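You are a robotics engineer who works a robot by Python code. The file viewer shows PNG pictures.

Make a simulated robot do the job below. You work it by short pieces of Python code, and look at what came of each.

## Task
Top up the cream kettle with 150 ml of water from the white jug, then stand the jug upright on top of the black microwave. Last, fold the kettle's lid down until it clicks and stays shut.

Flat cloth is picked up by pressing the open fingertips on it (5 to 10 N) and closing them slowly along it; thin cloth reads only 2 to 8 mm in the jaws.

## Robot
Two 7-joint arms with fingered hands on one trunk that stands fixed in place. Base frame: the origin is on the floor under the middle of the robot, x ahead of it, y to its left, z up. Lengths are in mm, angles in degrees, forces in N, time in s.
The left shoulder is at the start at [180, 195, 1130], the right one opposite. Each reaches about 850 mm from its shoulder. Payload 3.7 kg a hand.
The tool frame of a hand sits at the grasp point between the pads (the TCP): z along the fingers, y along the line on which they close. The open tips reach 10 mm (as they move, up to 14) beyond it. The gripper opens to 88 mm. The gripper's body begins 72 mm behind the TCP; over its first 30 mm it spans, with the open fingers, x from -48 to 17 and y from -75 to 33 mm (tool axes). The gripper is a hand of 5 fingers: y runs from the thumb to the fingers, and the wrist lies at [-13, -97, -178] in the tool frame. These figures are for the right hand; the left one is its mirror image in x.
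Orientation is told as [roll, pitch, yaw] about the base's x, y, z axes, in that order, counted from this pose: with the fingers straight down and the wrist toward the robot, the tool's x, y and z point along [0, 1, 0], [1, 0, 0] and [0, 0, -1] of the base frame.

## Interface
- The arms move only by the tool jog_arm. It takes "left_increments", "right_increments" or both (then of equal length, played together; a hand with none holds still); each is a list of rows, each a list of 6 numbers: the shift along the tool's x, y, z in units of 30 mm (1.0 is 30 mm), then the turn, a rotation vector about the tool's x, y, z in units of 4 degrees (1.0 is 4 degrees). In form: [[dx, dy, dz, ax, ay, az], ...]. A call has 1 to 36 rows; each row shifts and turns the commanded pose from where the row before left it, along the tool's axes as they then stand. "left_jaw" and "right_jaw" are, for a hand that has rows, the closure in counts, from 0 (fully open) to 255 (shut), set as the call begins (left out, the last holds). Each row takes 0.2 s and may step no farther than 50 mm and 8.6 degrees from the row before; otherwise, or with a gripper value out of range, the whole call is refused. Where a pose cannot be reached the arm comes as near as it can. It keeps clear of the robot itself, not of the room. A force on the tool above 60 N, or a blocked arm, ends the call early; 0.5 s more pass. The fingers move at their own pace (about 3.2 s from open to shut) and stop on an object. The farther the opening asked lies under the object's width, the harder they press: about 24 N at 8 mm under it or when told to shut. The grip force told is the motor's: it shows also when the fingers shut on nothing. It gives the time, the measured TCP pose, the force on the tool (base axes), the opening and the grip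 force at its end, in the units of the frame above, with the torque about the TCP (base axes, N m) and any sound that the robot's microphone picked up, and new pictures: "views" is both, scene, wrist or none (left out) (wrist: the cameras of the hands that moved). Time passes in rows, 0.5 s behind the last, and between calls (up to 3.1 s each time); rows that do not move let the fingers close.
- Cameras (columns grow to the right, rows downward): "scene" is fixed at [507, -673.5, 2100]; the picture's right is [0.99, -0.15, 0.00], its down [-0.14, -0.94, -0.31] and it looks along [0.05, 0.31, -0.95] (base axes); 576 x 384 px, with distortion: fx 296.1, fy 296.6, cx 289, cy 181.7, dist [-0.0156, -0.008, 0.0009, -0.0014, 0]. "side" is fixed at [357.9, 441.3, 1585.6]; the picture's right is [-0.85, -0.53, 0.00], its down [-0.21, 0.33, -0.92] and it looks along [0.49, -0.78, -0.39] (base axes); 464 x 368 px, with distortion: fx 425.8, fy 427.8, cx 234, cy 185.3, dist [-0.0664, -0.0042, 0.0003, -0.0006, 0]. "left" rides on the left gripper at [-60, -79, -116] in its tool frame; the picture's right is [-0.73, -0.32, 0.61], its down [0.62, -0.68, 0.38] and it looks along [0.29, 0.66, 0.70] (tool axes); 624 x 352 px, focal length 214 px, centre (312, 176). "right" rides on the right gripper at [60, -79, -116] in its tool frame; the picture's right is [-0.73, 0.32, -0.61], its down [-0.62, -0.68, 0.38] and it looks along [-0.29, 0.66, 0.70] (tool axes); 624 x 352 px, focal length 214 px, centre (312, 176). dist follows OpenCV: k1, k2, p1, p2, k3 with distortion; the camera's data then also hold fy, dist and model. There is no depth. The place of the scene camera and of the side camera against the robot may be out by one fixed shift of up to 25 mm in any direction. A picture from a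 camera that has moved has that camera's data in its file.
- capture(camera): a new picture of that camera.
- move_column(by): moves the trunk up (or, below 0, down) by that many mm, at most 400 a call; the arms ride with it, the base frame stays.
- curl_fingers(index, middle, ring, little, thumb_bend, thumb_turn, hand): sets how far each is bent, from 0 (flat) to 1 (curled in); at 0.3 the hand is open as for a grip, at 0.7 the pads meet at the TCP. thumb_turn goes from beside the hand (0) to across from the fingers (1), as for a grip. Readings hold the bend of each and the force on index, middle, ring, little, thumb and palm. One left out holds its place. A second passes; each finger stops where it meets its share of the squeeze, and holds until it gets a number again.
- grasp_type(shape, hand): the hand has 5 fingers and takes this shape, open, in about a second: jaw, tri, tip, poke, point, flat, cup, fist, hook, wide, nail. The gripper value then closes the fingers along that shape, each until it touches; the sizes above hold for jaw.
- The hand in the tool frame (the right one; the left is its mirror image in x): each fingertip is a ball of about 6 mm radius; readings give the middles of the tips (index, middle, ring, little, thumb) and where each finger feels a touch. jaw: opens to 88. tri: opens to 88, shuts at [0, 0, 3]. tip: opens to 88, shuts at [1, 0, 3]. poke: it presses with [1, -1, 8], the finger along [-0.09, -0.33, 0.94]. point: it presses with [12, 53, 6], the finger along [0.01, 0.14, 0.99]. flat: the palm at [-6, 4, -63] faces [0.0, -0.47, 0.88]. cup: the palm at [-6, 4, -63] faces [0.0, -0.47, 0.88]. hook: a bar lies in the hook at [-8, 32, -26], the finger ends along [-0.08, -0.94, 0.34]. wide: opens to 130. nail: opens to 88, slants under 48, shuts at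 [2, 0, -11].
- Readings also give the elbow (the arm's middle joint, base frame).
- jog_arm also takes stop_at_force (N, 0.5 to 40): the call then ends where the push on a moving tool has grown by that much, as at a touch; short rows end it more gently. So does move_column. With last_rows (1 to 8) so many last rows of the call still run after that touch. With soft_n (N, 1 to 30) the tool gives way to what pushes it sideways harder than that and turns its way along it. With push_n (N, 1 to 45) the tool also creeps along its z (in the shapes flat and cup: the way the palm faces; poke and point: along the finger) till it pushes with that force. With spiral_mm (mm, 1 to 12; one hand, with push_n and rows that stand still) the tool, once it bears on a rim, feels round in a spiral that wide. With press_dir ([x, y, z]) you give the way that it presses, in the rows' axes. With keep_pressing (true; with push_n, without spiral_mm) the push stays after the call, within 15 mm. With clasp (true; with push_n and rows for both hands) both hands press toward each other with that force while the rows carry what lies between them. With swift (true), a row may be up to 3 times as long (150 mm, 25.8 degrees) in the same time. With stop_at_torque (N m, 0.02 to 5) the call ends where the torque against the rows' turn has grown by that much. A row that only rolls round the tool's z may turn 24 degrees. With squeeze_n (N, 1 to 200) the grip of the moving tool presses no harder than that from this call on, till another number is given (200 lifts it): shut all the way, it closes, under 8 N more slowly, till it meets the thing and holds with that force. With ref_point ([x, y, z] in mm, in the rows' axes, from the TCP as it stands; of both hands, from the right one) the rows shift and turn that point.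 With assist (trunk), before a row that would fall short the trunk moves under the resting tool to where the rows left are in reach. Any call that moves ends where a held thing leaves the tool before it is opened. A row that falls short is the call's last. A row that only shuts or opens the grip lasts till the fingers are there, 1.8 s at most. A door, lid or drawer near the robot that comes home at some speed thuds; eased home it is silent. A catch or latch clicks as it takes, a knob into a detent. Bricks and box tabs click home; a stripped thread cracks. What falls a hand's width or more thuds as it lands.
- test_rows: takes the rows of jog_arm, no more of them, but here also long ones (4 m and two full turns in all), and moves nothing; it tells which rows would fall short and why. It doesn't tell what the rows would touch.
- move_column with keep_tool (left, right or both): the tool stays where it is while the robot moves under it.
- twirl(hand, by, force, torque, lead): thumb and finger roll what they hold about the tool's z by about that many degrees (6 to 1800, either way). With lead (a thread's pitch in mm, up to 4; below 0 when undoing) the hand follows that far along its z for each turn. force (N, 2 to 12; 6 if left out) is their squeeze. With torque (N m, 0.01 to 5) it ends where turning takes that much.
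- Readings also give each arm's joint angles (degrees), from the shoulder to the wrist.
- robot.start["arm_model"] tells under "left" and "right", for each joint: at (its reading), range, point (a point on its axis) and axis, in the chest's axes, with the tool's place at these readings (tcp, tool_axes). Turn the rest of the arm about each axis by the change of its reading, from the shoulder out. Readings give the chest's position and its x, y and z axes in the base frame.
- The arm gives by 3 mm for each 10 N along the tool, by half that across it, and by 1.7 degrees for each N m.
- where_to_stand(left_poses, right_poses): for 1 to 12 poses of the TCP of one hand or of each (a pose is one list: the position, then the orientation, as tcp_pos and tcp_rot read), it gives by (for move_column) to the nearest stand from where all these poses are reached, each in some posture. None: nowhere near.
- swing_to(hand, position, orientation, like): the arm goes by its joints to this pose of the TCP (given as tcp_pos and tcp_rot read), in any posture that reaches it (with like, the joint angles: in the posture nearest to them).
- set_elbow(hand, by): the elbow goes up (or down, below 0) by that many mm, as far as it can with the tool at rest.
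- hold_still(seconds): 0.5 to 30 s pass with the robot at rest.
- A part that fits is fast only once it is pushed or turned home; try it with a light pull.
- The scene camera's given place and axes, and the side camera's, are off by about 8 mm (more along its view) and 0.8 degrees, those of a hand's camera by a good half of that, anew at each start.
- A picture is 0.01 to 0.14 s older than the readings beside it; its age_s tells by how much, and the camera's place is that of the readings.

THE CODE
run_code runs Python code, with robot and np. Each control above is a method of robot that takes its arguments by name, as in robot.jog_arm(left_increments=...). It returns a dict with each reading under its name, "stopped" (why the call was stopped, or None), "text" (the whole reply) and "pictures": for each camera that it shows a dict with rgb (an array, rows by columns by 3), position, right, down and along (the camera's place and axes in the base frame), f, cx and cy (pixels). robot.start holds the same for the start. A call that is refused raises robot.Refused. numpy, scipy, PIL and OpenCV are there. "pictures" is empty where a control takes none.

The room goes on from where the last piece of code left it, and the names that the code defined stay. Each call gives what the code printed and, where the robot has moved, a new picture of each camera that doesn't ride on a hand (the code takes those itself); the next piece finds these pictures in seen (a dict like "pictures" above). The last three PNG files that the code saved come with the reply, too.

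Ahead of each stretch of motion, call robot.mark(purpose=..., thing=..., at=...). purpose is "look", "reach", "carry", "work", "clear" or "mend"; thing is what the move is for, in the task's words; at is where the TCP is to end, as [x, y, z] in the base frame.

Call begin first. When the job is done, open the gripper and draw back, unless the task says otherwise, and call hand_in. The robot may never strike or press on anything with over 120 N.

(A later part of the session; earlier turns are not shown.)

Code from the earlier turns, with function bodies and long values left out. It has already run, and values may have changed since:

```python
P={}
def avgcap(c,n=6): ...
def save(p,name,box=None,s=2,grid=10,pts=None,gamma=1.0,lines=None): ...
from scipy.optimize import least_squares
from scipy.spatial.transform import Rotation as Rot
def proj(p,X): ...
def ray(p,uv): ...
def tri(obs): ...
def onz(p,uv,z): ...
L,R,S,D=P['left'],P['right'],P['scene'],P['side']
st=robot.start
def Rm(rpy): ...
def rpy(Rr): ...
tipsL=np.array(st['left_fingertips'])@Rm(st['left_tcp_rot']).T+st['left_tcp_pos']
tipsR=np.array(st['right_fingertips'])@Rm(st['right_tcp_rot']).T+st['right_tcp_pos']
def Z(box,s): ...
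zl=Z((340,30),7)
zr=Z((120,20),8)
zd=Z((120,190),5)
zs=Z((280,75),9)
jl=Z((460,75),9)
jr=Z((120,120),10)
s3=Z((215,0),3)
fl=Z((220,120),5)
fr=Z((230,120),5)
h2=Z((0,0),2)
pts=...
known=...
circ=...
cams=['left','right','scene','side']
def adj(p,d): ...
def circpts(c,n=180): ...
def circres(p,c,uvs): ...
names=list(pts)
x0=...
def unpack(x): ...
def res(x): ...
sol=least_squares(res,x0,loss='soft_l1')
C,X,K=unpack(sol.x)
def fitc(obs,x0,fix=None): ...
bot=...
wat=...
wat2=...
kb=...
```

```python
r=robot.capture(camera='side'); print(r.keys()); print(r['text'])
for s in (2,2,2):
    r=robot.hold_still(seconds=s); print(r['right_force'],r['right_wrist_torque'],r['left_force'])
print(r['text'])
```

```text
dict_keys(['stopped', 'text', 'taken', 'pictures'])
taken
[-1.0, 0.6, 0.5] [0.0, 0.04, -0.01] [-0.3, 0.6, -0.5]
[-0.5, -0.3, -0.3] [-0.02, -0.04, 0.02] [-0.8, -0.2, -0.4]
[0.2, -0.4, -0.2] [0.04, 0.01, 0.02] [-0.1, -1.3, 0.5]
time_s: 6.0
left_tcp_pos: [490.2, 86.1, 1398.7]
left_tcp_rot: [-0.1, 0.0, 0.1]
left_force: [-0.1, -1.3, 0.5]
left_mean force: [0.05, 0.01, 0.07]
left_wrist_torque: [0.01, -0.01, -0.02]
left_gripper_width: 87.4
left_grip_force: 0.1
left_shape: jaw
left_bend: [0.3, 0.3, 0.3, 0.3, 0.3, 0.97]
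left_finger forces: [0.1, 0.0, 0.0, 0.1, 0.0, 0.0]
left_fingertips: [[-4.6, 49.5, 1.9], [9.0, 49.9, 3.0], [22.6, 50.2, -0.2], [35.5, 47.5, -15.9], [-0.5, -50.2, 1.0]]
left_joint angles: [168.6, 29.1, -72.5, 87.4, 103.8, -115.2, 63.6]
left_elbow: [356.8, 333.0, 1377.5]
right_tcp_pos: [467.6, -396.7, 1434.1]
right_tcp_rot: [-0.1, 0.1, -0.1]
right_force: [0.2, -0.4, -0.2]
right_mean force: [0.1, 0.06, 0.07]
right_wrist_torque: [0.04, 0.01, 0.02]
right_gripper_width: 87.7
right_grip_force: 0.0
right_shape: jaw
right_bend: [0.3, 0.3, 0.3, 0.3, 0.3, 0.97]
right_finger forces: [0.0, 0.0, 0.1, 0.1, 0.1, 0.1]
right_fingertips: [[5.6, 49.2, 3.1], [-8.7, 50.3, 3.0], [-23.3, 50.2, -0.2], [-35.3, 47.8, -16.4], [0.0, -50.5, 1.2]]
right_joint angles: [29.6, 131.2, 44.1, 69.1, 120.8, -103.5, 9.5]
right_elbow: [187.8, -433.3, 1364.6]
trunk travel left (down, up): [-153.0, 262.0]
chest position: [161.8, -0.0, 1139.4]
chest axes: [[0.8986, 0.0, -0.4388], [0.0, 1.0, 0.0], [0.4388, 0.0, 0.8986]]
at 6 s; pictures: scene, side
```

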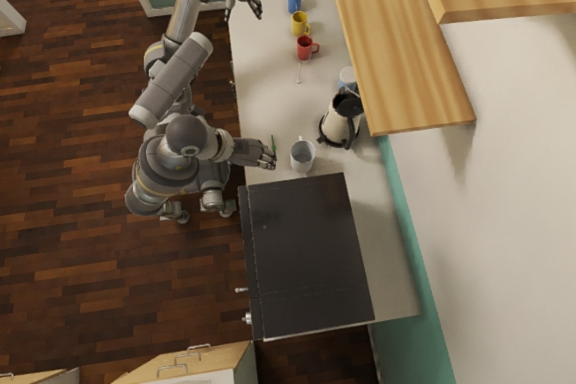

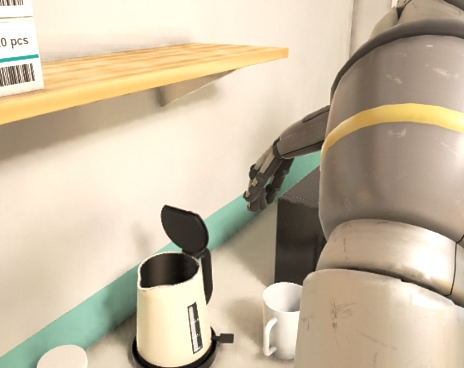

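```python
AM=st['arm_model']; cur=r
def fk(side,q,rd=None):
    rd=rd or cur
    m=AM[side]; Rr=np.eye(3); t=np.zeros(3); J=[]
    for i in range(7):
        p=np.array(m['point'][i]); a=np.array(m['axis'][i]); a=a/np.linalg.norm(a)
        J.append(Rr@p+t)
        Ri=Rot.from_rotvec(a*np.radians(q[i]-m['at'][i])).as_matrix()
        t=t+Rr@(p-Ri@p); Rr=Rr@Ri
    Rc=np.array(rd['chest axes']).T; pc=np.array(rd['chest position'])
    return Rc@(Rr@np.array(m['tcp'])+t)+pc, Rc@Rr@np.array(m['tool_axes']).T, np.array(J)@Rc.T+pc
def ik(side,pos,Rt,q0,w=0.02,elbow=None,we=0.02):
    rg=np.array(AM[side]['range']); q0=np.clip(q0,rg[:,0]+.01,rg[:,1]-.01)
    def f(q):
        p,Rq,J=fk(side,q)
        o=[p-pos,np.degrees(Rot.from_matrix(Rq@Rt.T).as_rotvec())*5,(q-q0)*w]
        if elbow is not None: o.append((J[3]-elbow)*we)
        return np.concatenate(o)
    s=least_squares(f,q0,bounds=(rg[:,0],rg[:,1])); return s.x,np.linalg.norm(s.fun[:6])
def Rside(az):
    a=np.radians(az); z=np.array([np.cos(a),np.sin(a),0]); x=np.array([0,0,1.]); return np.stack([x,np.cross(z,x),z],1)
print(fk('right',cur['right_joint angles']))
JUG=np.array([643,-222,900.])
Rg=Rside(42); pg=JUG+[0,0,80]+Rg[:,2]*12
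rng=np.random.default_rng(0); rg=np.array(AM['right']['range'])
for i in range(14):
    q,e=ik('right',pg,Rg,rng.uniform(rg[:,0],rg[:,1]),w=0.002)
    if e<1: print(q.round(0),fk('right',q)[2][3].round(0),fk('right',q)[2][5].round(0))
print(rpy(Rg),pg)
print(robot.where_to_stand(right_poses=[list(pg)+list(rpy(Rg))])['text'])
```

```text
(array([ 467.18, -396.1 , 1436.01]), array([[ 0.,  1.,  0.],
       [ 1., -0., -0.],
       [-0.,  0., -1.]]), array([[ 179.77, -125.  , 1130.62],
       [ 179.77, -195.  , 1130.62],
       [ 175.64, -270.14, 1196.26],
       [ 186.61, -431.69, 1366.46],
       [ 239.52, -441.97, 1453.92],
       [ 370.02, -408.53, 1613.66],
       [ 403.17, -408.58, 1569.83]]))
[ 118.   69. -127.  130.  142.   65.   30.] [ 323. -497. 1117.] [ 455. -261.  967.]
[  34.  -23.   29.  130. -143.   57. -140.] [250. -78. 826.] [ 455. -261.  967.]
[  34.  -23.   29.  130. -143.   57. -140.] [250. -78. 826.] [ 455. -261.  967.]
[ 25.  43. -12. 130. -16. -36. 145.] [ 203. -419.  884.] [ 455. -261.  967.]
[  23.   15.    5.  130. -164.   36.  -88.] [ 191. -281.  808.] [ 455. -261.  967.]
[  24.    4.   11.  130. -155.   40. -105.] [ 200. -224.  798.] [ 455. -261.  967.]
[  27.   -5.   16.  130. -149.   45. -118.] [ 212. -174.  799.] [ 455. -261.  967.]
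[ 101.   72. -107.  130.  -37.  -61. -156.] [ 304. -502. 1087.] [ 455. -261.  967.]
[ -32.  145.    7.  130.  -30.  -88. -116.] [ 428. -385. 1249.] [ 455. -261.  967.]
[ 25.  44. -12. 130. 164.  36. -34.] [ 204. -420.  884.] [ 455. -261.  967.]
[ -32.  147.    5.  130.  -29.  -89. -114.] [ 434. -374. 1254.] [ 455. -261.  967.]
[ 35.  60. -30. 130. -29. -44. 172.] [ 232. -474.  955.] [ 455. -261.  967.]
[  23.   15.    5.  130. -164.   36.  -88.] [ 191. -281.  808.] [ 455. -261.  967.]
[ 34. -23.  29. 130.  37. -57.  40.] [250. -78. 825.] [ 455. -261.  967.]
[ 90.   0. -48.] [ 651.92 -213.97  980.  ]
by: 0.0
at 6 s; pictures: scene, side
```

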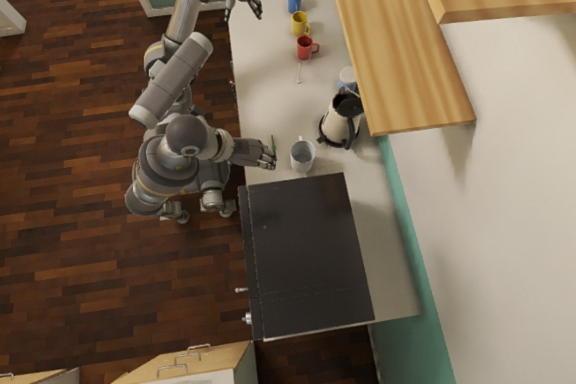

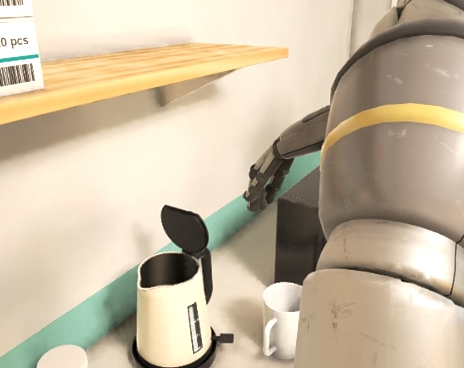

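```python
import time
WR=np.array([-13,-97,-178.])
def pose_for_wrist(W,d):
    # hand axis along d
    a=np.array([0,0.6018,0.7986]); 
    Rr=Rot.align_vectors([d,[0,1,0]],[a,[1,0,0]],weights=[100,1])[0].as_matrix()
    return list(W-Rr@WR)+list(rpy(Rr))
t0=time.time()
for x in (600,400,100,-200):
    out=[]
    for z in range(1550,2100,50):
        W=np.array([x,-195,z],float); d=W-[150,-195,1250]; d/=np.linalg.norm(d)
        rr=robot.where_to_stand(right_poses=[pose_for_wrist(W,d)]); out.append((z,rr.get('by')))
        if rr.get('by') is None: break
    print(x,out,round(time.time()-t0))
```

```text
600 [(1550, 0.0), (1600, 200.0), (1650, None)] 0
400 [(1550, 0.0), (1600, 0.0), (1650, 100.0), (1700, 200.0), (1750, 200.0), (1800, 200.0), (1850, None)] 1
100 [(1550, 0.0), (1600, 0.0), (1650, 100.0), (1700, 100.0), (1750, 100.0), (1800, 200.0), (1850, 200.0), (1900, 200.0), (1950, None)] 2
-200 [(1550, 100.0), (1600, 100.0), (1650, 100.0), (1700, 200.0), (1750, 200.0), (1800, 200.0), (1850, None)] 3
at 6 s; pictures: scene, side
```

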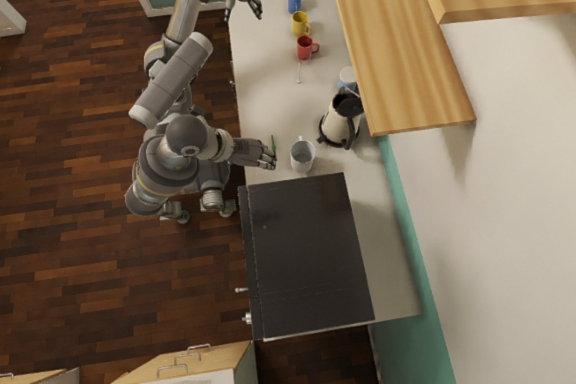

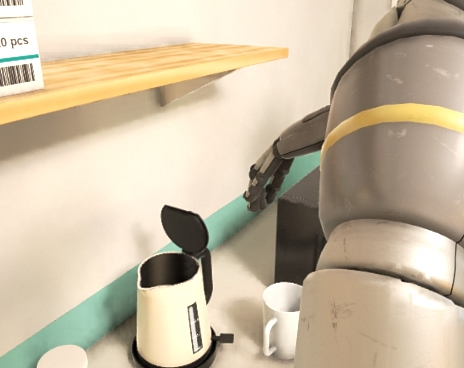

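```python
def show(r,side='right'):
    global cur
    cur=r
    print('t',r['time_s'],'stopped',r['stopped'])
    for k,v in r.items():
        if k.startswith(side) or k in('chest position','chest axes') or 'sound' in k or 'heard' in k: print(' ',k,v)
robot.mark(purpose='reach',thing='white jug',at=[652,-214,980])
r=robot.move_column(by=180,keep_tool='both'); show(r); print(r['left_tcp_pos'],r['left_tcp_rot'],r['left_elbow'])
r=robot.grasp_type(shape='wide',hand='right'); show(r)
p=robot.capture(camera='right')['pictures']['right']; save(p,'a.png',None,2,grid=50)
```

```text
t 9.1 stopped None
  right_tcp_pos [467.3, -397.2, 1433.8]
  right_tcp_rot [-0.1, 0.1, -0.1]
  right_force [-0.1, -0.9, 0.0]
  right_wrist_torque [-0.01, -0.02, 0.0]
  right_gripper_width 87.7
  right_grip_force 0.1
  right_shape jaw
  right_bend [0.3, 0.3, 0.3, 0.3, 0.3, 0.97]
  right_finger forces [0.1, 0.0, 0.1, 0.0, 0.0, 0.0]
  right_fingertips [[5.6, 49.2, 3.1], [-8.7, 50.3, 3.0], [-23.3, 50.2, -0.2], [-35.3, 47.8, -16.4], [0.0, -50.5, 1.2]]
  right_joint angles [-2.5, 119.7, 29.6, 93.9, 111.8, -74.6, 18.4]
  right_elbow [94.4, -478.1, 1491.8]
  chest position [36.3, 0.4, 1316.4]
  chest axes [[0.9998, 0.0, -0.022], [0.0, 1.0, 0.0], [0.022, 0.0, 0.9998]]
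[490.4, 86.3, 1397.0] [0.0, 0.1, 0.1] [280.0, 373.6, 1488.0]
t 10.0 stopped None
  right_tcp_pos [466.7, -395.7, 1434.8]
  right_tcp_rot [-0.1, 0.1, -0.1]
  right_force [0.8, 0.1, 0.0]
  right_wrist_torque [0.02, -0.04, 0.01]
  right_gripper_width 128.5
  right_grip_force 0.0
  right_shape wide
  right_bend [0.14, 0.17, 0.15, 0.03, 0.0, 1.0]
  right_finger forces [0.0, 0.1, 0.0, 0.1, 0.1, 0.1]
  right_fingertips [[4.9, 68.7, -12.4], [-9.3, 69.1, -9.9], [-23.1, 68.0, -11.0], [-38.3, 62.4, -28.6], [-0.1, -69.7, -12.0]]
  right_joint angles [-2.4, 119.7, 29.7, 93.8, 111.9, -74.7, 18.3]
  right_elbow [94.4, -478.1, 1491.8]
  chest position [36.8, 0.4, 1316.3]
  chest axes [[0.9997, 0.0, -0.0224], [0.0, 1.0, 0.0], [0.0224, 0.0, 0.9997]]
at 10 s; pictures: scene, side, a.png
```

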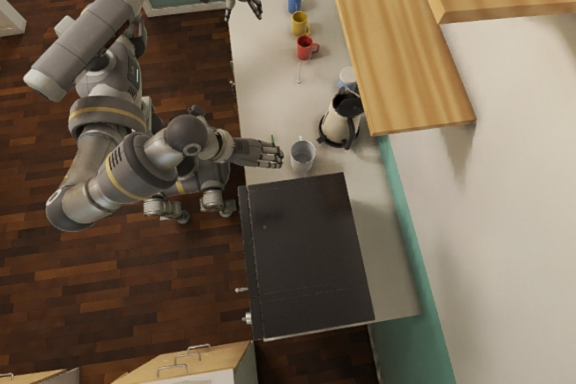

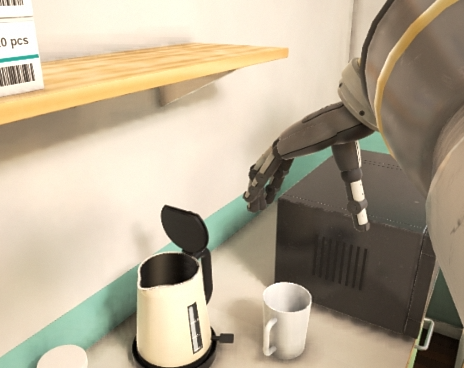

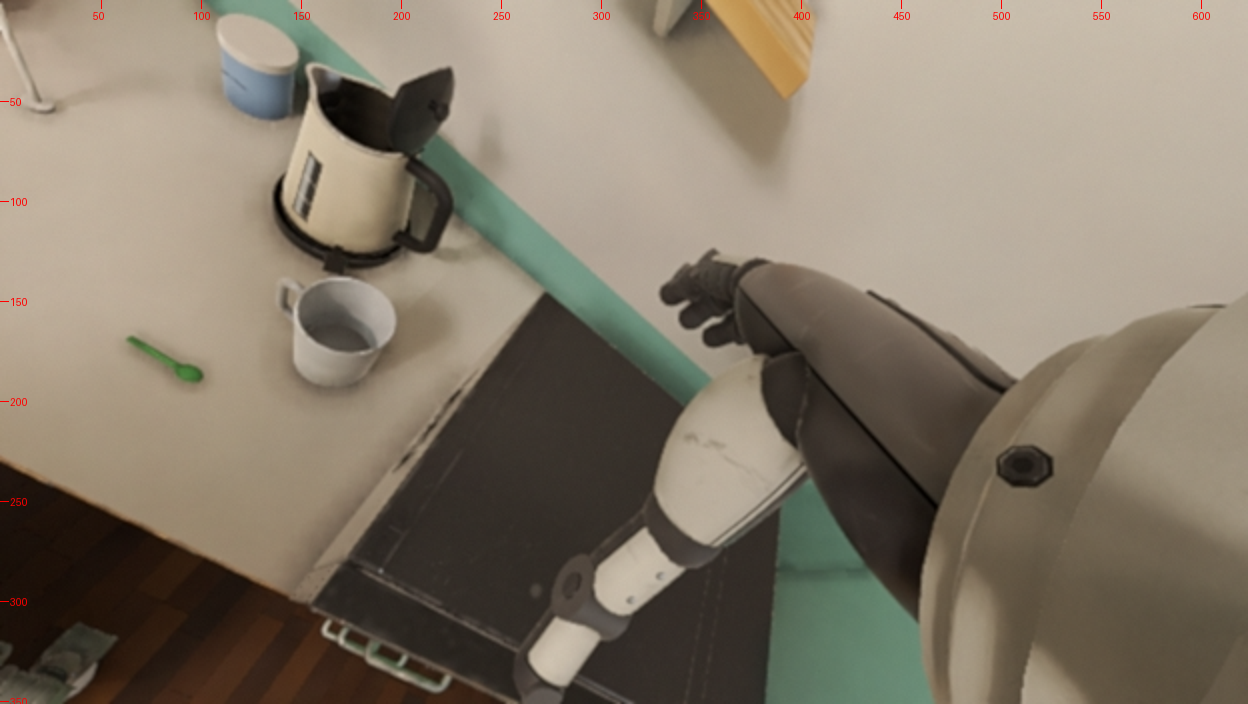

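```python
def boxd(p,lo,hi): return np.linalg.norm(np.maximum(np.maximum(np.array(lo)-p,p-np.array(hi)),0),axis=-1)
BOX={'mw':([392,-830,900],[747,-371,1171]),'counter':([394,-880,0],[1000,1500,900]),'shelf':([745,-398,1470],[1000,1500,1502])}
HANDP=[([0,-70,-12],9),([0,-58,-50],17),([5,69,-12],10),([-23,68,-11],10),([-38,62,-28],10),([8,55,-45],13),([-36,45,-55],13),([5,20,-70],16),([-33,20,-70],16),([-10,-15,-90],32),([-13,-50,-115],42),([-13,-70,-142],42)]
def spheres(side,q):
    p,Rq,J=fk(side,q); S_=[]
    for h,rad in HANDP:
        h=np.array(h,float)*([1,1,1] if side=='right' else [-1,1,1]); S_.append((p+Rq@h,rad))
    S_.append((J[5],45))
    for t in np.linspace(0.15,1,10): S_.append((J[5]+(J[3]-J[5])*t,55))
    for t in np.linspace(0,1,8): S_.append((J[1]+(J[3]-J[1])*t,65))
    return np.array([s[0] for s in S_]),np.array([s[1] for s in S_])
def clear(side,q):
    c,rad=spheres(side,q); return {k:int((boxd(c,*b)-rad).min()) for k,b in BOX.items()}
qc=np.array(cur['right_joint angles'])
Rg=Rside(38); pg=JUG+[0,0,80]+Rg[:,2]*10
R1=Rside(28); p1=np.array([545,-232,1030.])
for q0 in ([10,20,0,90,0,-30,110],[10,20,0,90,90,-20,20],[10,20,0,90,160,30,-50],[10,20,0,90,60,30,50]):
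  for el in ([100,-270,990],[100,-330,1010]):
    q,e=ik('right',p1,R1,np.array(q0,float),w=0.002,elbow=np.array(el))
    q2,e2=ik('right',pg,Rg,q)
    print(q.round(0),round(e,1),fk('right',q)[2][[3,5]].round(0).tolist(),clear('right',q),'->',q2.round(0),clear('right',q2))
```

```text
[ -7.  15.  -5. 110. -49. -22. 152.] 0.0 [[39.0, -277.0, 993.0], [343.0, -230.0, 1017.0]] {'mw': 56, 'counter': 74, 'shelf': 460} -> [ 11.   9.  -2.  80. -51.   0. 150.] {'mw': 67, 'counter': 16, 'shelf': 478}
[ -4.  28. -17. 110. -57. -33. 171.] 0.0 [[56.0, -344.0, 1017.0], [343.0, -230.0, 1017.0]] {'mw': 56, 'counter': 74, 'shelf': 460} -> [ 11.   9.  -2.  80. -64.   0. 163.] {'mw': 67, 'counter': 16, 'shelf': 478}
[ -7.  15.  -5. 110. -49. -22. 152.] 0.0 [[39.0, -277.0, 992.0], [343.0, -230.0, 1017.0]] {'mw': 56, 'counter': 75, 'shelf': 460} -> [ 11.   9.  -2.  80. -50.   0. 150.] {'mw': 67, 'counter': 16, 'shelf': 478}
[ -4.  28. -17. 110. -57. -33. 171.] 0.0 [[56.0, -344.0, 1017.0], [343.0, -230.0, 1017.0]] {'mw': 56, 'counter': 74, 'shelf': 460} -> [ 11.   9.  -2.  80. -64.   0. 163.] {'mw': 67, 'counter': 16, 'shelf': 478}
[ -7.  15.  -5. 110. 131.  22. -28.] 0.0 [[39.0, -278.0, 993.0], [343.0, -230.0, 1017.0]] {'mw': 56, 'counter': 74, 'shelf': 460} -> [ 11.   9.  -2.  80. 129.  -0. -30.] {'mw': 67, 'counter': 16, 'shelf': 478}
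[ -4.  28. -17. 110. 123.  33.  -9.] 0.0 [[56.0, -344.0, 1017.0], [343.0, -230.0, 1017.0]] {'mw': 56, 'counter': 74, 'shelf': 460} -> [ 15.  25. -24.  80.  99.  17.  20.] {'mw': 49, 'counter': 20, 'shelf': 478}
[ -7.  15.  -6. 110. 130.  22. -28.] 0.0 [[39.0, -278.0, 993.0], [343.0, -230.0, 1017.0]] {'mw': 56, 'counter': 74, 'shelf': 460} -> [ 11.   9.  -2.  80. 129.  -0. -29.] {'mw': 67, 'counter': 16, 'shelf': 478}
[ -4.  28. -17. 110. 123.  33.  -9.] 0.0 [[56.0, -344.0, 1017.0], [343.0, -230.0, 1017.0]] {'mw': 56, 'counter': 74, 'shelf': 460} -> [ 15.  25. -24.  80.  99.  17.  20.] {'mw': 49, 'counter': 20, 'shelf': 478}
at 10 s; pictures: none, as the robot has not moved
```

```python
R1=Rside(30); p1=np.array([555,-250,1020.])
q1,e=ik('right',p1,R1,np.array([-4,28,-17,110,123,33,-9.]),w=0.002,elbow=np.array([80,-335,1010]))
print(q1.round(0),e)
for t in np.linspace(0,1,11):
    q=qc+(q1-qc)*t; print(fk('right',q)[0].round(0),clear('right',q))
qg,e=ik('right',pg,Rg,q1); print('grasp',qg.round(0),e,clear('right',qg))
KC=np.array([834,-84,1112.])
def pourpose(gam,tilt,lip,beta=-90):
    R0_=Rside(gam-beta); g=np.radians(gam); pd=np.array([np.cos(g),np.sin(g),0]); ax=np.cross([0,0,1],pd)
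    lipT=np.array([51,0,-10.])+R0_.T@pd*50
    Rr=Rot.from_rotvec(ax*np.radians(tilt)).as_matrix()@R0_
    return lip-Rr@lipT,Rr
for gam,beta in ((-45,-90),(-40,-75),(-30,-70)):
    q=qg; g=np.radians(gam); pd=np.array([np.cos(g),np.sin(g),0])
    for tilt,back,up in ((0,60,110),(30,40,90),(60,20,50),(80,15,45)):
        p,Rr=pourpose(gam,tilt,KC-pd*back+[0,0,up],beta); q,e=ik('right',p,Rr,q); print(gam,beta,tilt,p.round(0),q.round(0),round(e,1),fk('right',q)[2][[3,5]].round(0).tolist(),clear('right',q))
for az in (0,20):
    Rr=Rside(az); p=np.array([570,-480,1250])+Rr[:,2]*10; q,e=ik('right',p,Rr,qg); print('mw',az,q.round(0),e,fk('right',q)[2][[3,5]].round(0).tolist(),clear('right',q))
```

```text
[ -4.  27. -12. 106. 123.  26.  -9.] 0.010200417536015052
[ 467. -396. 1434.] {'mw': 263, 'counter': 470, 'shelf': 200}
[ 490. -411. 1385.] {'mw': 210, 'counter': 470, 'shelf': 189}
[ 510. -417. 1336.] {'mw': 153, 'counter': 424, 'shelf': 192}
[ 526. -417. 1289.] {'mw': 98, 'counter': 369, 'shelf': 207}
[ 540. -410. 1242.] {'mw': 45, 'counter': 316, 'shelf': 232}
[ 551. -397. 1198.] {'mw': -2, 'counter': 268, 'shelf': 263}
[ 558. -379. 1157.] {'mw': -41, 'counter': 224, 'shelf': 299}
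[ 563. -355. 1117.] {'mw': -42, 'counter': 172, 'shelf': 339}
[ 564. -326. 1081.] {'mw': -42, 'counter': 123, 'shelf': 381}
[ 561. -291. 1048.] {'mw': -6, 'counter': 88, 'shelf': 424}
[ 555. -250. 1020.] {'mw': 37, 'counter': 64, 'shelf': 464}
grasp [ 14.  22. -20.  80.  97.  14.  19.] 0.03695009730011481 {'mw': 52, 'counter': 20, 'shelf': 478}
-45 -90 0 [ 763.    1. 1171.] [ 50.  11. -46.  72. 150.  33. -23.] 0.0 [[321.0, -234.0, 1115.0], [569.0, -56.0, 1158.0]] {'mw': 89, 'counter': 161, 'shelf': 278}
-45 -90 30 [ 764.    0. 1183.] [ 44. -23.   4.  75. 164.  45. -72.] 23.0 [[286.0, -66.0, 1109.0], [572.0, -40.0, 1223.0]] {'mw': 253, 'counter': 170, 'shelf': 245}
-45 -90 60 [ 778.  -14. 1180.] [ 72. -23.  42.  43. 164.  57. -76.] 53.8 [[360.0, -83.0, 1232.0], [666.0, -103.0, 1273.0]] {'mw': 226, 'counter': 199, 'shelf': 166}
-45 -90 80 [ 789.  -25. 1197.] [ 77. -23.  54.  45. 164.  70. -69.] 24.3 [[367.0, -87.0, 1255.0], [669.0, -137.0, 1296.0]] {'mw': 214, 'counter': 217, 'shelf': 144}
-40 -75 0 [ 758.   -8. 1171.] [ 44.   2. -35.  73. 139.  40. -28.] 0.0 [[302.0, -191.0, 1089.0], [557.0, -30.0, 1158.0]] {'mw': 136, 'counter': 145, 'shelf': 278}
-40 -75 30 [ 759.   -8. 1182.] [ 45. -11. -13.  77. 164.  57. -55.] 0.0 [[304.0, -122.0, 1103.0], [567.0, -39.0, 1240.0]] {'mw': 198, 'counter': 156, 'shelf': 239}
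-40 -75 60 [ 773.  -20. 1178.] [ 60. -23.  17.  62. 164.  73. -62.] 12.3 [[337.0, -73.0, 1181.0], [623.0, -76.0, 1296.0]] {'mw': 232, 'counter': 203, 'shelf': 166}
-40 -75 80 [ 784.  -29. 1195.] [ 74. -22.  36.  48. 164.  82. -60.] 0.0 [[366.0, -89.0, 1246.0], [662.0, -118.0, 1330.0]] {'mw': 224, 'counter': 218, 'shelf': 117}
-30 -70 0 [ 746.  -23. 1171.] [ 46.  11. -42.  79. 148.  39. -27.] 0.0 [[303.0, -240.0, 1095.0], [548.0, -63.0, 1158.0]] {'mw': 93, 'counter': 149, 'shelf': 278}
-30 -70 30 [ 747.  -23. 1181.] [ 43. -23.   6.  81. 164.  57. -81.] 4.6 [[285.0, -67.0, 1108.0], [560.0, -66.0, 1247.0]] {'mw': 249, 'counter': 169, 'shelf': 238}
-30 -70 60 [ 763.  -32. 1177.] [ 64. -23.  24.  61. 164.  79. -75.] 12.9 [[345.0, -76.0, 1195.0], [631.0, -104.0, 1308.0]] {'mw': 229, 'counter': 205, 'shelf': 153}
-30 -70 80 [ 775.  -39. 1194.] [ 78. -18.  38.  41. 164.  87. -68.] 0.0 [[376.0, -110.0, 1266.0], [675.0, -136.0, 1341.0]] {'mw': 210, 'counter': 220, 'shelf': 101}
mw 0 [ 13.  55.  -2. 114. 164.  61. -26.] 0.05702581965204909 [[124.0, -466.0, 1133.0], [402.0, -383.0, 1237.0]] {'mw': 4, 'counter': 258, 'shelf': 273}
mw 20 [ 10.  88. -21. 110. 160.  39.  17.] 0.01868231250135477 [[88.0, -527.0, 1299.0], [379.0, -446.0, 1237.0]] {'mw': 22, 'counter': 292, 'shelf': 289}
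at 10 s; pictures: none, as the robot has not moved
```

```python
from scipy.spatial.transform import Slerp, RotationSpline
from scipy.interpolate import CubicSpline, PchipInterpolator
def rows_from(poses,start):
    p,Rr=start; rows=[]
    for p2,R2 in poses:
        rows.append(list(Rr.T@(np.asarray(p2)-p)/30)+list(np.degrees(Rot.from_matrix(Rr.T@R2).as_rotvec())/4)); p,Rr=np.asarray(p2,float),R2
    return [[float(v) for v in r_] for r_ in rows]
def now(side='right'): return np.array(cur[side+'_tcp_pos'],float),Rm(cur[side+'_tcp_rot'])
gam,beta=-42,-80; pd=np.array([np.cos(np.radians(gam)),np.sin(np.radians(gam)),0])
seq=[(np.array([540,-230,1260.]),Rot.from_euler('y',20,degrees=True).as_matrix()@Rside(30)),(p1,R1),(pg,Rg),(pg+[0,20,150],Rg)]+[pourpose(gam,t,KC-pd*b+[0,0,u],beta) for t,b,u in ((0,70,110),(30,40,90),(60,20,50),(80,15,45))]
rr=robot.test_rows(right_increments=rows_from(seq,now())); print(rr)
for p1_,az in (([560,-200,1150.],30),([560,-210,1200.],30),([560,-190,1100.],30)):
    q1,e=ik('right',np.array(p1_),Rside(az),np.array([0,15,-5,110,0,-30,110.]),w=0.002,elbow=np.array([100,-250,1000]))
    print(q1.round(0),round(e,1),fk('right',q1)[2][[3,5]].round(0).tolist(),[clear('right',qc+(q1-qc)*t)['mw'] for t in np.linspace(0,1,11)])
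q=q1
for p,Rr in seq[1:]:
    q,e=ik('right',p,Rr,q); print(p.round(0),q.round(0),round(e,1),fk('right',q)[2][[3,5]].round(0).tolist(),clear('right',q))
```

```text
{'stopped': None, 'text': 'right hand would fall short: row 1, 2, 3, 4, 5, 6, 7, 8 (row 1: joint 1, 7 at its end (1 is at the shoulder); short by 9.0 mm and 3.0 degrees; another posture of the arm reaches the last pose; with assist the robot looks for a place from which the rows are in reach)\nright fingertips at the last pose, as now bent (base frame): [[782.0, -55.0, 1133.0], [773.0, -45.0, 1130.0], [762.0, -36.0, 1129.0], [739.0, -38.0, 1134.0], [777.0, -19.0, 1267.0]]', 'right hand would fall short': 'row 1, 2, 3, 4, 5, 6, 7, 8 (row 1: joint 1, 7 at its end (1 is at the shoulder); short by 9.0 mm and 3.0 degrees; another posture of the arm reaches the last pose; with assist the robot looks for a place from which the rows are in reach)', 'right fingertips at the last pose, as now bent (base frame)': [[782.0, -55.0, 1133.0], [773.0, -45.0, 1130.0], [762.0, -36.0, 1129.0], [739.0, -38.0, 1134.0], [777.0, -19.0, 1267.0]], 'pictures': {}}
[  2.  10.  -4. 125. -18. -38. 115.] 0.0 [[91.0, -253.0, 989.0], [358.0, -205.0, 1137.0]] [263, 202, 135, 68, 7, -17, -41, -42, -13, 35, 87]
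[  7.  10.  -1. 130. -10. -47. 107.] 0.0 [[121.0, -251.0, 993.0], [358.0, -215.0, 1187.0]] [263, 205, 142, 80, 25, -10, -17, -36, -13, 34, 81]
[ -1.  11.  -8. 119. -30. -31. 128.] 0.0 [[72.0, -256.0, 988.0], [358.0, -195.0, 1087.0]] [263, 201, 130, 60, -5, -17, -42, -42, -16, 31, 97]
[ 555. -250. 1020.] [ -6.  10.   2. 106. -31. -12. 131.] 0.0 [[45.0, -256.0, 987.0], [353.0, -255.0, 1007.0]] {'mw': 37, 'counter': 65, 'shelf': 464}
[ 651. -216.  980.] [ 11.  10.  -3.  80. -31.   0. 131.] 0.0 [[144.0, -248.0, 998.0], [451.0, -249.0, 967.0]] {'mw': 67, 'counter': 16, 'shelf': 478}
[ 651. -196. 1130.] [ 17.  22. -13. 104. -13. -29. 126.] 0.0 [[169.0, -311.0, 1024.0], [451.0, -229.0, 1117.0]] {'mw': 64, 'counter': 133, 'shelf': 330}
[ 753.    2. 1171.] [ 38.  -8. -19.  75. -40. -30. 132.] 0.0 [[278.0, -140.0, 1071.0], [553.0, -31.0, 1158.0]] {'mw': 192, 'counter': 141, 'shelf': 277}
[ 761.   -5. 1182.] [ 45. -11. -13.  77. -12. -54. 124.] 0.0 [[303.0, -127.0, 1100.0], [569.0, -45.0, 1234.0]] {'mw': 194, 'counter': 155, 'shelf': 242}
[ 775.  -18. 1178.] [ 55. -13.  -1.  66.   3. -71. 128.] 0.0 [[337.0, -122.0, 1149.0], [614.0, -86.0, 1281.0]] {'mw': 190, 'counter': 190, 'shelf': 184}
[ 786.  -27. 1196.] [ 67. -11.   8.  52.  11. -80. 133.] 0.0 [[367.0, -133.0, 1207.0], [654.0, -122.0, 1318.0]] {'mw': 176, 'counter': 217, 'shelf': 132}
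at 10 s; pictures: scene, side
```

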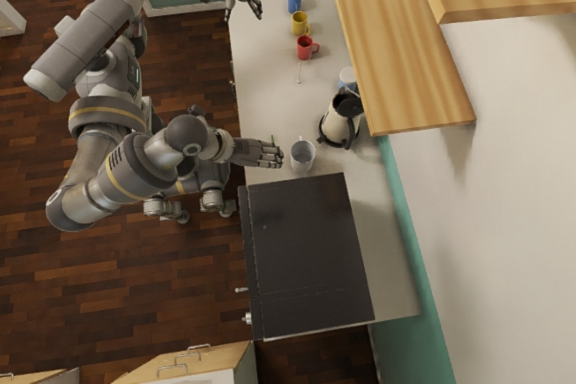

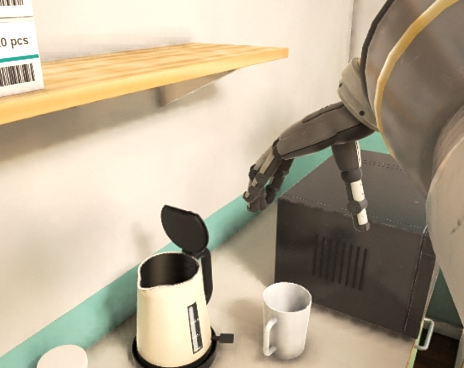

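```python
out=[]
for x in (500,540,580):
  for y in (-140,-180,-220):
    for z in (1200,1250,1300,1340):
      for az,pit in ((30,0),(40,0),(30,15)):
        R1=Rot.from_euler('y',pit,degrees=True).as_matrix()@Rside(az)
        q1,e=ik('right',np.array([x,y,z],float),R1,np.array([15,15,-5,125,0,-50,110.]),w=0.002,elbow=np.array([150,-270,1010]))
        if e>1 or q1[3]>139: continue
        ts=np.linspace(0,1,15); cl=min(clear('right',qc+(q1-qc)*t)['mw'] for t in ts)
        path=np.array([fk('right',qc+(q1-qc)*t)[0] for t in ts]); Ln=np.linalg.norm(np.diff(path,axis=0),axis=1).sum()+np.linalg.norm(path[-1]-p1)
        out.append((cl,int(Ln),x,y,z,az,pit,q1.round(0).tolist()))
for o in sorted([o for o in out if o[0]>40],key=lambda o:o[1])[:15]: print(o)
```

```text
(61, 774, 540, -220, 1340, 40, 0, [28.0, 15.0, 7.0, 137.0, 17.0, -73.0, 95.0])
(41, 800, 580, -220, 1340, 40, 0, [31.0, 15.0, 5.0, 129.0, 16.0, -68.0, 95.0])
(53, 820, 540, -220, 1340, 30, 15, [40.0, 14.0, -0.0, 137.0, 4.0, -100.0, 99.0])
(43, 825, 540, -220, 1340, 30, 0, [28.0, 14.0, 0.0, 139.0, -0.0, -77.0, 102.0])
(43, 849, 580, -220, 1340, 30, 15, [42.0, 14.0, -2.0, 129.0, 3.0, -94.0, 99.0])
at 10 s; pictures: none, as the robot has not moved
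```

```python
out=[]
for x in (500,540,580):
  for y in (-160,-200,-240):
    for z in (1220,1260,1300,1340):
      for az,pit,el in ((45,0,[150,-270,1010]),(45,0,[150,-380,1050]),(55,0,[150,-380,1050]),(45,-15,[150,-330,1030])):
        R1=Rot.from_euler('y',pit,degrees=True).as_matrix()@Rside(az)
        q1,e=ik('right',np.array([x,y,z],float),R1,np.array([15,15,-5,125,0,-50,110.]),w=0.002,elbow=np.array(el))
        if e>1 or q1[3]>139: continue
        ts=np.linspace(0,1,15); cl=min(clear('right',qc+(q1-qc)*t)['mw'] for t in ts)
        path=np.array([fk('right',qc+(q1-qc)*t)[0] for t in ts]); Ln=np.linalg.norm(np.diff(path,axis=0),axis=1).sum()+np.linalg.norm(path[-1]-p1)
        out.append((cl,int(Ln),x,y,z,az,pit,q1.round(0).tolist(),path[7].round(0).tolist()))
for o in sorted([o for o in out if o[0]>40],key=lambda o:o[1])[:10]: print(o)
print('lead-in')
for pa,pit,yaw in (([500,-200,1350],-15,10),([520,-160,1330],-20,10),([480,-200,1300],-10,10),([500,-150,1400],-10,20)):
    Ra=Rm([0,pit,yaw]); q=qc; sl=Slerp([0,1],Rot.from_matrix([now()[1],Ra]))
    for t in np.linspace(0,1,10): q,e=ik('right',now()[0]+(np.array(pa)-now()[0])*t,sl(t).as_matrix(),q)
    qa=q
    for pb in ([550,-220,1150],[550,-220,1100],[540,-230,1200]):
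        q1,e=ik('right',np.array(pb,float),Rside(32),np.array([0,15,-5,110,0,-30,110.]),w=0.002,elbow=np.array([100,-260,1000]))
        ts=np.linspace(0,1,15); path=np.array([fk('right',qa+(q1-qa)*t)[0] for t in ts])
        print(pa,qa.round(0),pb,q1.round(0),min(clear('right',qa+(q1-qa)*t)['mw'] for t in ts),path[7].round(0))
```

```text
(61, 624, 500, -240, 1300, 55, 0, [11.0, 31.0, 17.0, 136.0, 48.0, -56.0, 92.0], [495.0, -384.0, 1274.0])
(50, 642, 540, -240, 1300, 55, 0, [17.0, 33.0, 11.0, 129.0, 46.0, -52.0, 92.0], [509.0, -404.0, 1278.0])
(88, 647, 500, -240, 1340, 55, 0, [19.0, 33.0, 17.0, 136.0, 48.0, -62.0, 96.0], [490.0, -386.0, 1297.0])
(62, 668, 540, -240, 1340, 55, 0, [24.0, 34.0, 11.0, 129.0, 46.0, -59.0, 95.0], [504.0, -405.0, 1299.0])
(51, 678, 540, -240, 1300, 45, 0, [17.0, 33.0, 6.0, 134.0, 26.0, -55.0, 106.0], [514.0, -413.0, 1261.0])
(42, 680, 500, -240, 1300, 45, -15, [5.0, 22.0, 13.0, 137.0, 28.0, -37.0, 92.0], [518.0, -390.0, 1248.0])
(49, 684, 540, -240, 1300, 45, 0, [20.0, 14.0, 15.0, 134.0, 30.0, -65.0, 85.0], [505.0, -407.0, 1255.0])
(72, 704, 540, -240, 1340, 45, 0, [24.0, 34.0, 6.0, 134.0, 29.0, -63.0, 107.0], [508.0, -413.0, 1282.0])
(47, 711, 540, -200, 1300, 55, 0, [19.0, 33.0, 3.0, 132.0, 36.0, -52.0, 101.0], [513.0, -401.0, 1260.0])
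(61, 715, 540, -240, 1340, 45, 0, [28.0, 16.0, 14.0, 134.0, 29.0, -72.0, 89.0], [501.0, -410.0, 1275.0])
lead-in
[500, -200, 1350] [-13. 129.  34. 123.  87. -44.  58.] [550, -220, 1150] [ -0.  12.   0. 126.  -8. -36. 108.] -19 [ 533. -354. 1237.]
[500, -200, 1350] [-13. 129.  34. 123.  87. -44.  58.] [550, -220, 1100] [ -4.  12.  -1. 120. -16. -27. 116.] -42 [ 542. -371. 1227.]
[500, -200, 1350] [-13. 129.  34. 123.  87. -44.  58.] [540, -230, 1200] [  4.  11.   4. 133.  -1. -46. 102.] 3 [ 521. -339. 1254.]
[520, -160, 1330] [-21. 134.  38. 125.  69. -42.  77.] [550, -220, 1150] [ -0.  12.   0. 126.  -8. -36. 108.] -22 [ 533. -361. 1246.]
[520, -160, 1330] [-21. 134.  38. 125.  69. -42.  77.] [550, -220, 1100] [ -4.  12.  -1. 120. -16. -27. 116.] -42 [ 541. -376. 1235.]
[520, -160, 1330] [-21. 134.  38. 125.  69. -42.  77.] [540, -230, 1200] [  4.  11.   4. 133.  -1. -46. 102.] -1 [ 523. -348. 1263.]
[480, -200, 1300] [-15. 128.  32. 128.  83. -45.  62.] [550, -220, 1150] [ -0.  12.   0. 126.  -8. -36. 108.] -15 [ 524. -336. 1225.]
[480, -200, 1300] [-15. 128.  32. 128.  83. -45.  62.] [550, -220, 1100] [ -4.  12.  -1. 120. -16. -27. 116.] -34 [ 534. -352. 1214.]
[480, -200, 1300] [-15. 128.  32. 128.  83. -45.  62.] [540, -230, 1200] [  4.  11.   4. 133.  -1. -46. 102.] 3 [ 513. -322. 1241.]
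[500, -150, 1400] [-16. 137.  42. 112. 111. -46.  36.] [550, -220, 1150] [ -0.  12.   0. 126.  -8. -36. 108.] -27 [ 537. -387. 1244.]
[500, -150, 1400] [-16. 137.  42. 112. 111. -46.  36.] [550, -220, 1100] [ -4.  12.  -1. 120. -16. -27. 116.] -42 [ 547. -408. 1235.]
[500, -150, 1400] [-16. 137.  42. 112. 111. -46.  36.] [540, -230, 1200] [  4.  11.   4. 133.  -1. -46. 102.] -8 [ 524. -368. 1260.]
at 10 s; pictures: none, as the robot has not moved
```

```python
Ra=Rside(45); pa=np.array([535,-230,1322.])
qa,e=ik('right',pa,Ra,np.array([15,15,-5,125,0,-50,110.]),w=0.002,elbow=np.array([150,-280,1010]))
print(qa,e,[clear('right',qc+(qa-qc)*t)['mw'] for t in np.linspace(0,1,15)])
r=robot.swing_to(hand='right',position=pa.tolist(),orientation=rpy(Ra).tolist(),like=qa.tolist()); show(r)
seq=[(np.array([545,-225,1130.]),Rside(33)),(p1,R1:=Rside(30)),(pg,Rg),(pg+[0,20,150],Rg)]+[pourpose(gam,t,KC-pd*b+[0,0,u],beta) for t,b,u in ((0,70,110),(30,40,90),(60,20,50),(80,15,45),(0,70,130))]+[(np.array([640,-250,1290.]),Rside(25)),(np.array([520,-470,1280.]),Rside(5)),(np.array([520,-470,1250.]),Rside(5))]
print(robot.test_rows(right_increments=rows_from(seq,now()))['text'])
def handadj(p,side,rd=None):
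    # apply fitted mount error in tool frame
    i=cams.index(side); d=sol.x[6*i:6*i+6]; R0_=Rm(st[side+'_tcp_rot']); Rn=Rm((rd or cur)[side+'_tcp_rot'])
    return adj(p,np.concatenate([Rn@R0_.T@d[:3],Rn@R0_.T@d[3:]]))
p=avgcap('right',3); H1=handadj(p,'right'); H1raw=p; rd1=cur
save(H1,'a.png',None,2,grid=50,lines=[proj(H1,circpts(K['krim'])),proj(H1,circpts(K['jrim']))])
```

```text
[ 23.51  16.15  12.44 135.5   27.46 -68.75  90.18] 0.034148890346995184 [263, 235, 204, 173, 144, 118, 96, 80, 71, 64, 61, 63, 61, 65, 79]
t 13.5 stopped None
  right_tcp_pos [534.2, -229.5, 1322.0]
  right_tcp_rot [89.9, -0.1, -45.0]
  right_force [0.4, -0.2, -0.1]
  right_wrist_torque [-0.03, 0.02, 0.01]
  right_gripper_width 129.3
  right_grip_force 0.1
  right_shape wide
  right_bend [0.13, 0.15, 0.12, 0.0, 0.0, 1.0]
  right_finger forces [0.0, 0.0, 0.0, 0.0, 0.0, 0.0]
  right_fingertips [[5.1, 70.0, -12.0], [-9.0, 71.3, -11.0], [-23.3, 71.2, -15.3], [-39.1, 66.3, -32.4], [-0.8, -69.8, -13.1]]
  right_joint angles [-25.3, 116.1, 14.4, 135.4, 163.4, 50.6, 34.8]
  right_elbow [151.6, -489.3, 1443.5]
  chest position [36.1, -0.4, 1318.8]
  chest axes [[0.9998, 0.0, -0.0206], [0.0, 1.0, 0.0], [0.0206, 0.0, 0.9998]]
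right hand would fall short: row 2, 3, 4, 5, 6, 7, 8, 9, 10, 11 (row 2: joint 1, 2 at its end (1 is at the shoulder); short by 114.0 mm and 3.0 degrees; another posture of the arm reaches the last pose; with assist the robot looks for a place from which the rows are in reach)
right fingertips at the last pose, as now bent (base frame): [[515.0, -541.0, 1254.0], [516.0, -542.0, 1240.0], [512.0, -542.0, 1226.0], [495.0, -539.0, 1210.0], [502.0, -401.0, 1250.0]]
at 13 s; pictures: scene, side, a.png
```

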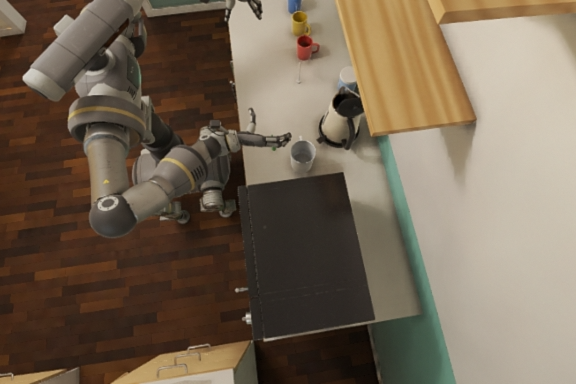

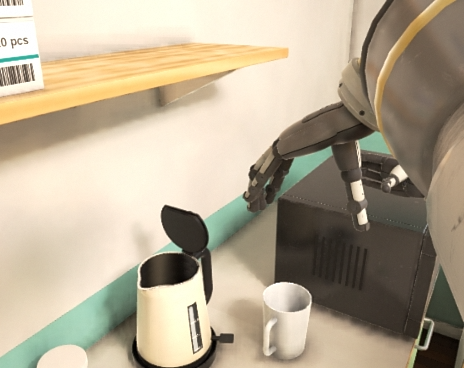

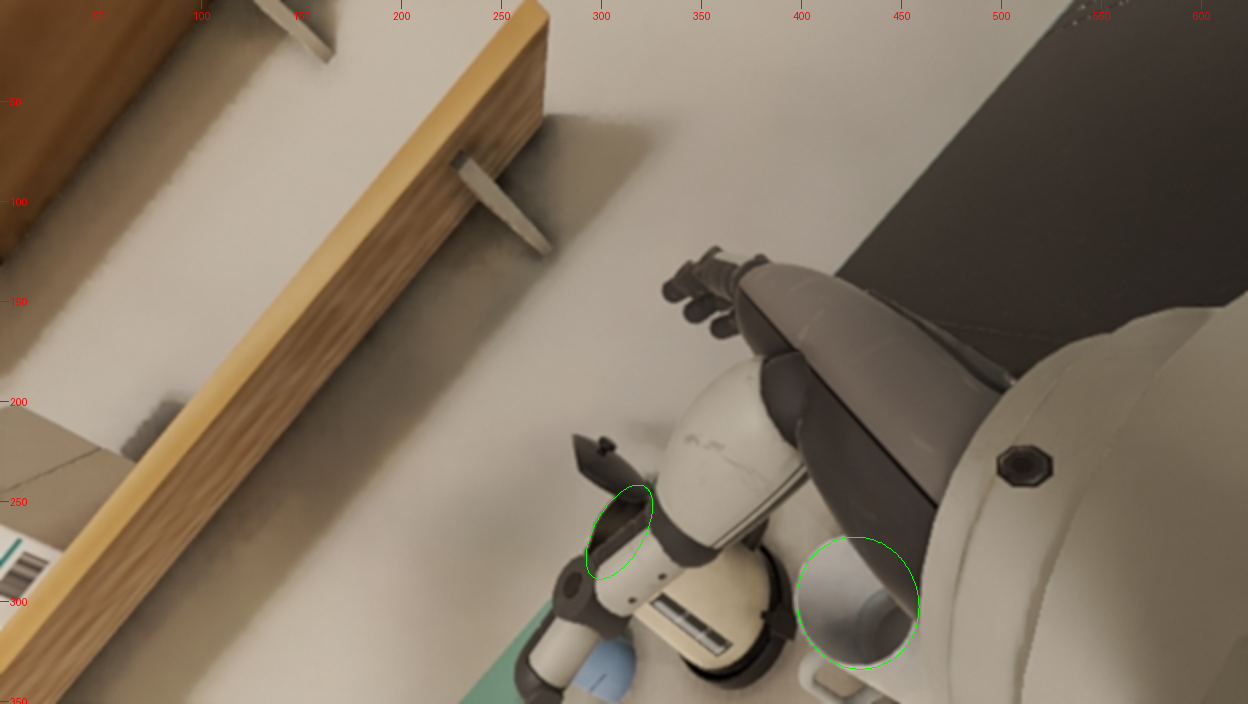

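```python
ts=np.linspace(0,1,21)
def swinginfo(qa_,qb_):
    path=np.array([fk('right',qa_+(qb_-qa_)*t)[0] for t in ts]); a,b=path[0],path[-1]; u=(b-a)/max(np.linalg.norm(b-a),1e-6)
    s=np.clip((path-a)@u,0,np.linalg.norm(b-a)); dev=np.linalg.norm(path-a-np.outer(s,u),axis=1).max()
    cl=[clear('right',qa_+(qb_-qa_)*t) for t in ts]
    return dict(sink=int(min(a[2],b[2])-path[:,2].min()),dev=int(dev),mw=min(c['mw'] for c in cl),ct=min(c['counter'] for c in cl),L=int(np.linalg.norm(np.diff(path,axis=0),axis=1).sum()))
qn=np.array(cur['right_joint angles'])
print('asked',swinginfo(qc,qa),'taken',swinginfo(qc,qn))
out=[]
for x in (480,520,560):
  for y in (-150,-190,-230):
    for z in (1060,1120,1180):
      for az in (30,45):
       for el in ([80,-270,1000],[80,-360,1030]):
        q1,e=ik('right',np.array([x,y,z],float),Rside(az),np.array([0,15,-5,120,0,-30,110.]),w=0.002,elbow=np.array(el))
        if e>1 or q1[3]>139: continue
        out.append((swinginfo(qn,q1),x,y,z,az,q1.round(0).tolist()))
for o in sorted(out,key=lambda o:-o[0]['mw'])[:25]: print(o)
```

```text
asked {'sink': 75, 'dev': 149, 'mw': 63, 'ct': 168, 'L': 413} taken {'sink': 0, 'dev': 64, 'mw': 121, 'ct': 367, 'L': 297}
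({'sink': 26, 'dev': 99, 'mw': 61, 'ct': 212, 'L': 336}, 520, -190, 1180, 30, [3.0, 30.0, -18.0, 135.0, -28.0, -54.0, 140.0])
({'sink': 47, 'dev': 93, 'mw': 60, 'ct': 192, 'L': 365}, 520, -150, 1180, 30, [8.0, 29.0, -27.0, 134.0, -34.0, -60.0, 142.0])
({'sink': 2, 'dev': 96, 'mw': 60, 'ct': 207, 'L': 295}, 520, -190, 1180, 30, [-1.0, 14.0, -7.0, 135.0, -20.0, -46.0, 119.0])
({'sink': 20, 'dev': 92, 'mw': 59, 'ct': 204, 'L': 322}, 520, -150, 1180, 30, [2.0, 14.0, -17.0, 134.0, -30.0, -51.0, 125.0])
({'sink': 7, 'dev': 89, 'mw': 57, 'ct': 209, 'L': 294}, 520, -150, 1180, 45, [3.0, 30.0, -15.0, 133.0, -11.0, -41.0, 128.0])
({'sink': 29, 'dev': 86, 'mw': 56, 'ct': 146, 'L': 370}, 480, -190, 1120, 30, [-8.0, 35.0, -22.0, 134.0, -45.0, -50.0, 157.0])
({'sink': 7, 'dev': 104, 'mw': 56, 'ct': 215, 'L': 315}, 520, -230, 1180, 30, [-1.0, 31.0, -8.0, 134.0, -21.0, -48.0, 135.0])
({'sink': 51, 'dev': 76, 'mw': 55, 'ct': 126, 'L': 403}, 480, -150, 1120, 30, [-2.0, 34.0, -32.0, 134.0, -49.0, -57.0, 157.0])
({'sink': 0, 'dev': 92, 'mw': 55, 'ct': 226, 'L': 268}, 480, -230, 1180, 45, [-12.0, 29.0, 8.0, 137.0, 15.0, -33.0, 107.0])
({'sink': 0, 'dev': 85, 'mw': 55, 'ct': 203, 'L': 273}, 520, -150, 1180, 45, [-0.0, 14.0, -5.0, 133.0, 4.0, -40.0, 100.0])
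({'sink': 21, 'dev': 79, 'mw': 54, 'ct': 155, 'L': 350}, 480, -150, 1120, 30, [-10.0, 19.0, -20.0, 134.0, -45.0, -44.0, 142.0])
({'sink': 1, 'dev': 85, 'mw': 54, 'ct': 168, 'L': 319}, 480, -190, 1120, 30, [-14.0, 17.0, -9.0, 134.0, -35.0, -37.0, 134.0])
({'sink': 0, 'dev': 95, 'mw': 54, 'ct': 208, 'L': 285}, 520, -230, 1180, 30, [-2.0, 13.0, 2.0, 134.0, -9.0, -43.0, 110.0])
({'sink': 7, 'dev': 79, 'mw': 53, 'ct': 165, 'L': 323}, 480, -150, 1120, 45, [-9.0, 35.0, -18.0, 133.0, -31.0, -34.0, 147.0])
({'sink': 10, 'dev': 95, 'mw': 53, 'ct': 164, 'L': 346}, 480, -230, 1120, 30, [-14.0, 34.0, -11.0, 134.0, -39.0, -41.0, 154.0])
({'sink': 0, 'dev': 88, 'mw': 52, 'ct': 212, 'L': 272}, 520, -190, 1180, 45, [-1.0, 30.0, -5.0, 133.0, 1.0, -37.0, 119.0])
({'sink': 0, 'dev': 85, 'mw': 50, 'ct': 168, 'L': 305}, 480, -230, 1120, 30, [-16.0, 14.0, 1.0, 134.0, -19.0, -30.0, 120.0])
({'sink': 0, 'dev': 90, 'mw': 50, 'ct': 226, 'L': 265}, 480, -230, 1180, 45, [-8.0, 10.0, 16.0, 137.0, 34.0, -42.0, 76.0])
({'sink': 0, 'dev': 75, 'mw': 49, 'ct': 167, 'L': 295}, 480, -150, 1120, 45, [-13.0, 16.0, -6.0, 133.0, -4.0, -27.0, 107.0])
({'sink': 0, 'dev': 81, 'mw': 48, 'ct': 167, 'L': 301}, 480, -190, 1120, 45, [-14.0, 33.0, -8.0, 132.0, -20.0, -26.0, 138.0])
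({'sink': 0, 'dev': 83, 'mw': 48, 'ct': 204, 'L': 262}, 520, -190, 1180, 45, [-1.0, 13.0, 4.0, 133.0, 18.0, -40.0, 89.0])
({'sink': 0, 'dev': 71, 'mw': 42, 'ct': 167, 'L': 280}, 480, -190, 1120, 45, [-14.0, 13.0, 4.0, 132.0, 19.0, -26.0, 86.0])
({'sink': 17, 'dev': 89, 'mw': 42, 'ct': 182, 'L': 315}, 560, -150, 1180, 30, [8.0, 13.0, -16.0, 127.0, -28.0, -49.0, 124.0])
({'sink': 41, 'dev': 95, 'mw': 41, 'ct': 187, 'L': 351}, 560, -150, 1180, 30, [13.0, 27.0, -26.0, 127.0, -32.0, -57.0, 141.0])
({'sink': 41, 'dev': 84, 'mw': 40, 'ct': 134, 'L': 382}, 520, -150, 1120, 30, [4.0, 31.0, -30.0, 127.0, -45.0, -54.0, 155.0])
at 13 s; pictures: none, as the robot has not moved
```

```python
Ra=Rside(31); pa=np.array([505,-210,1150.])
qa,e=ik('right',pa,Ra,np.array([0,15,-5,120,0,-30,110.]),w=0.002,elbow=np.array([70,-285,1000]))
print(qa,e,swinginfo(qn,qa))
r=robot.swing_to(hand='right',position=pa.tolist(),orientation=rpy(Ra).tolist(),like=qa.tolist()); show(r)
seq=[(p1,R1),(pg,Rg),(pg+[0,20,150],Rg)]+[pourpose(gam,t,KC-pd*b+[0,0,u],beta) for t,b,u in ((0,70,110),(30,40,90),(60,20,50),(80,15,45),(0,70,130))]+[(np.array([640,-250,1290.]),Rside(25)),(np.array([520,-470,1280.]),Rside(5)),(np.array([520,-470,1250.]),Rside(5))]
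print(robot.test_rows(right_increments=rows_from(seq,now()))['text'])
p=avgcap('right',3); H2=handadj(p,'right'); H2raw=p; rd2=cur
save(H2,'a.png',None,2,grid=50,lines=[proj(H2,circpts(K['krim'])),proj(H2,circpts(K['jrim']))])
```

```text
[ -7.69  16.74  -3.86 133.88 -19.65 -38.7  121.82] 0.016806916709262088 {'sink': 0, 'dev': 91, 'mw': 53, 'ct': 195, 'L': 297}
t 16.1 stopped stopped (right hand): the force on the tool passed its limit at 67 N (the readings are from after the stop); the commanded pose is now the measured one
  right_tcp_pos [503.8, -335.0, 1214.1]
  right_tcp_rot [88.6, -2.2, -67.2]
  right_force [0.7, -2.7, 7.4]
  right_wrist_torque [-0.37, 0.39, 0.18]
  right_gripper_width 129.3
  right_grip_force 0.2
  right_shape wide
  right_bend [0.13, 0.15, 0.12, 0.0, 0.0, 1.0]
  right_finger forces [0.1, 0.0, 0.1, 0.8, 0.1, 5.7]
  right_fingertips [[5.1, 70.0, -12.0], [-9.0, 71.3, -11.0], [-23.3, 71.2, -15.3], [-39.1, 66.3, -32.4], [-0.8, -69.8, -13.1]]
  right_touch [None, None, None, [-45.9, 16.3, -67.4], None]
  right_joint angles [30.3, 86.3, -53.0, 135.7, 153.7, 65.6, 12.9]
  right_elbow [92.1, -525.1, 1282.6]
  chest position [35.3, -0.5, 1316.8]
  chest axes [[0.9998, 0.0001, -0.021], [-0.0001, 1.0, 0.0001], [0.021, -0.0001, 0.9998]]
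right hand would fall short: row 6, 7, 8, 9, 10, 11 (row 6: the arm would meet the robot's body; short by 18.0 mm and 27.0 degrees; another posture of the arm reaches the last pose; with assist the robot looks for a place from which the rows are in reach)
right fingertips at the last pose, as now bent (base frame): [[514.0, -541.0, 1248.0], [516.0, -542.0, 1234.0], [512.0, -542.0, 1220.0], [495.0, -538.0, 1203.0], [502.0, -402.0, 1246.0]]
at 16 s; hardest force stop 67 N; pictures: scene, side, a.png
```

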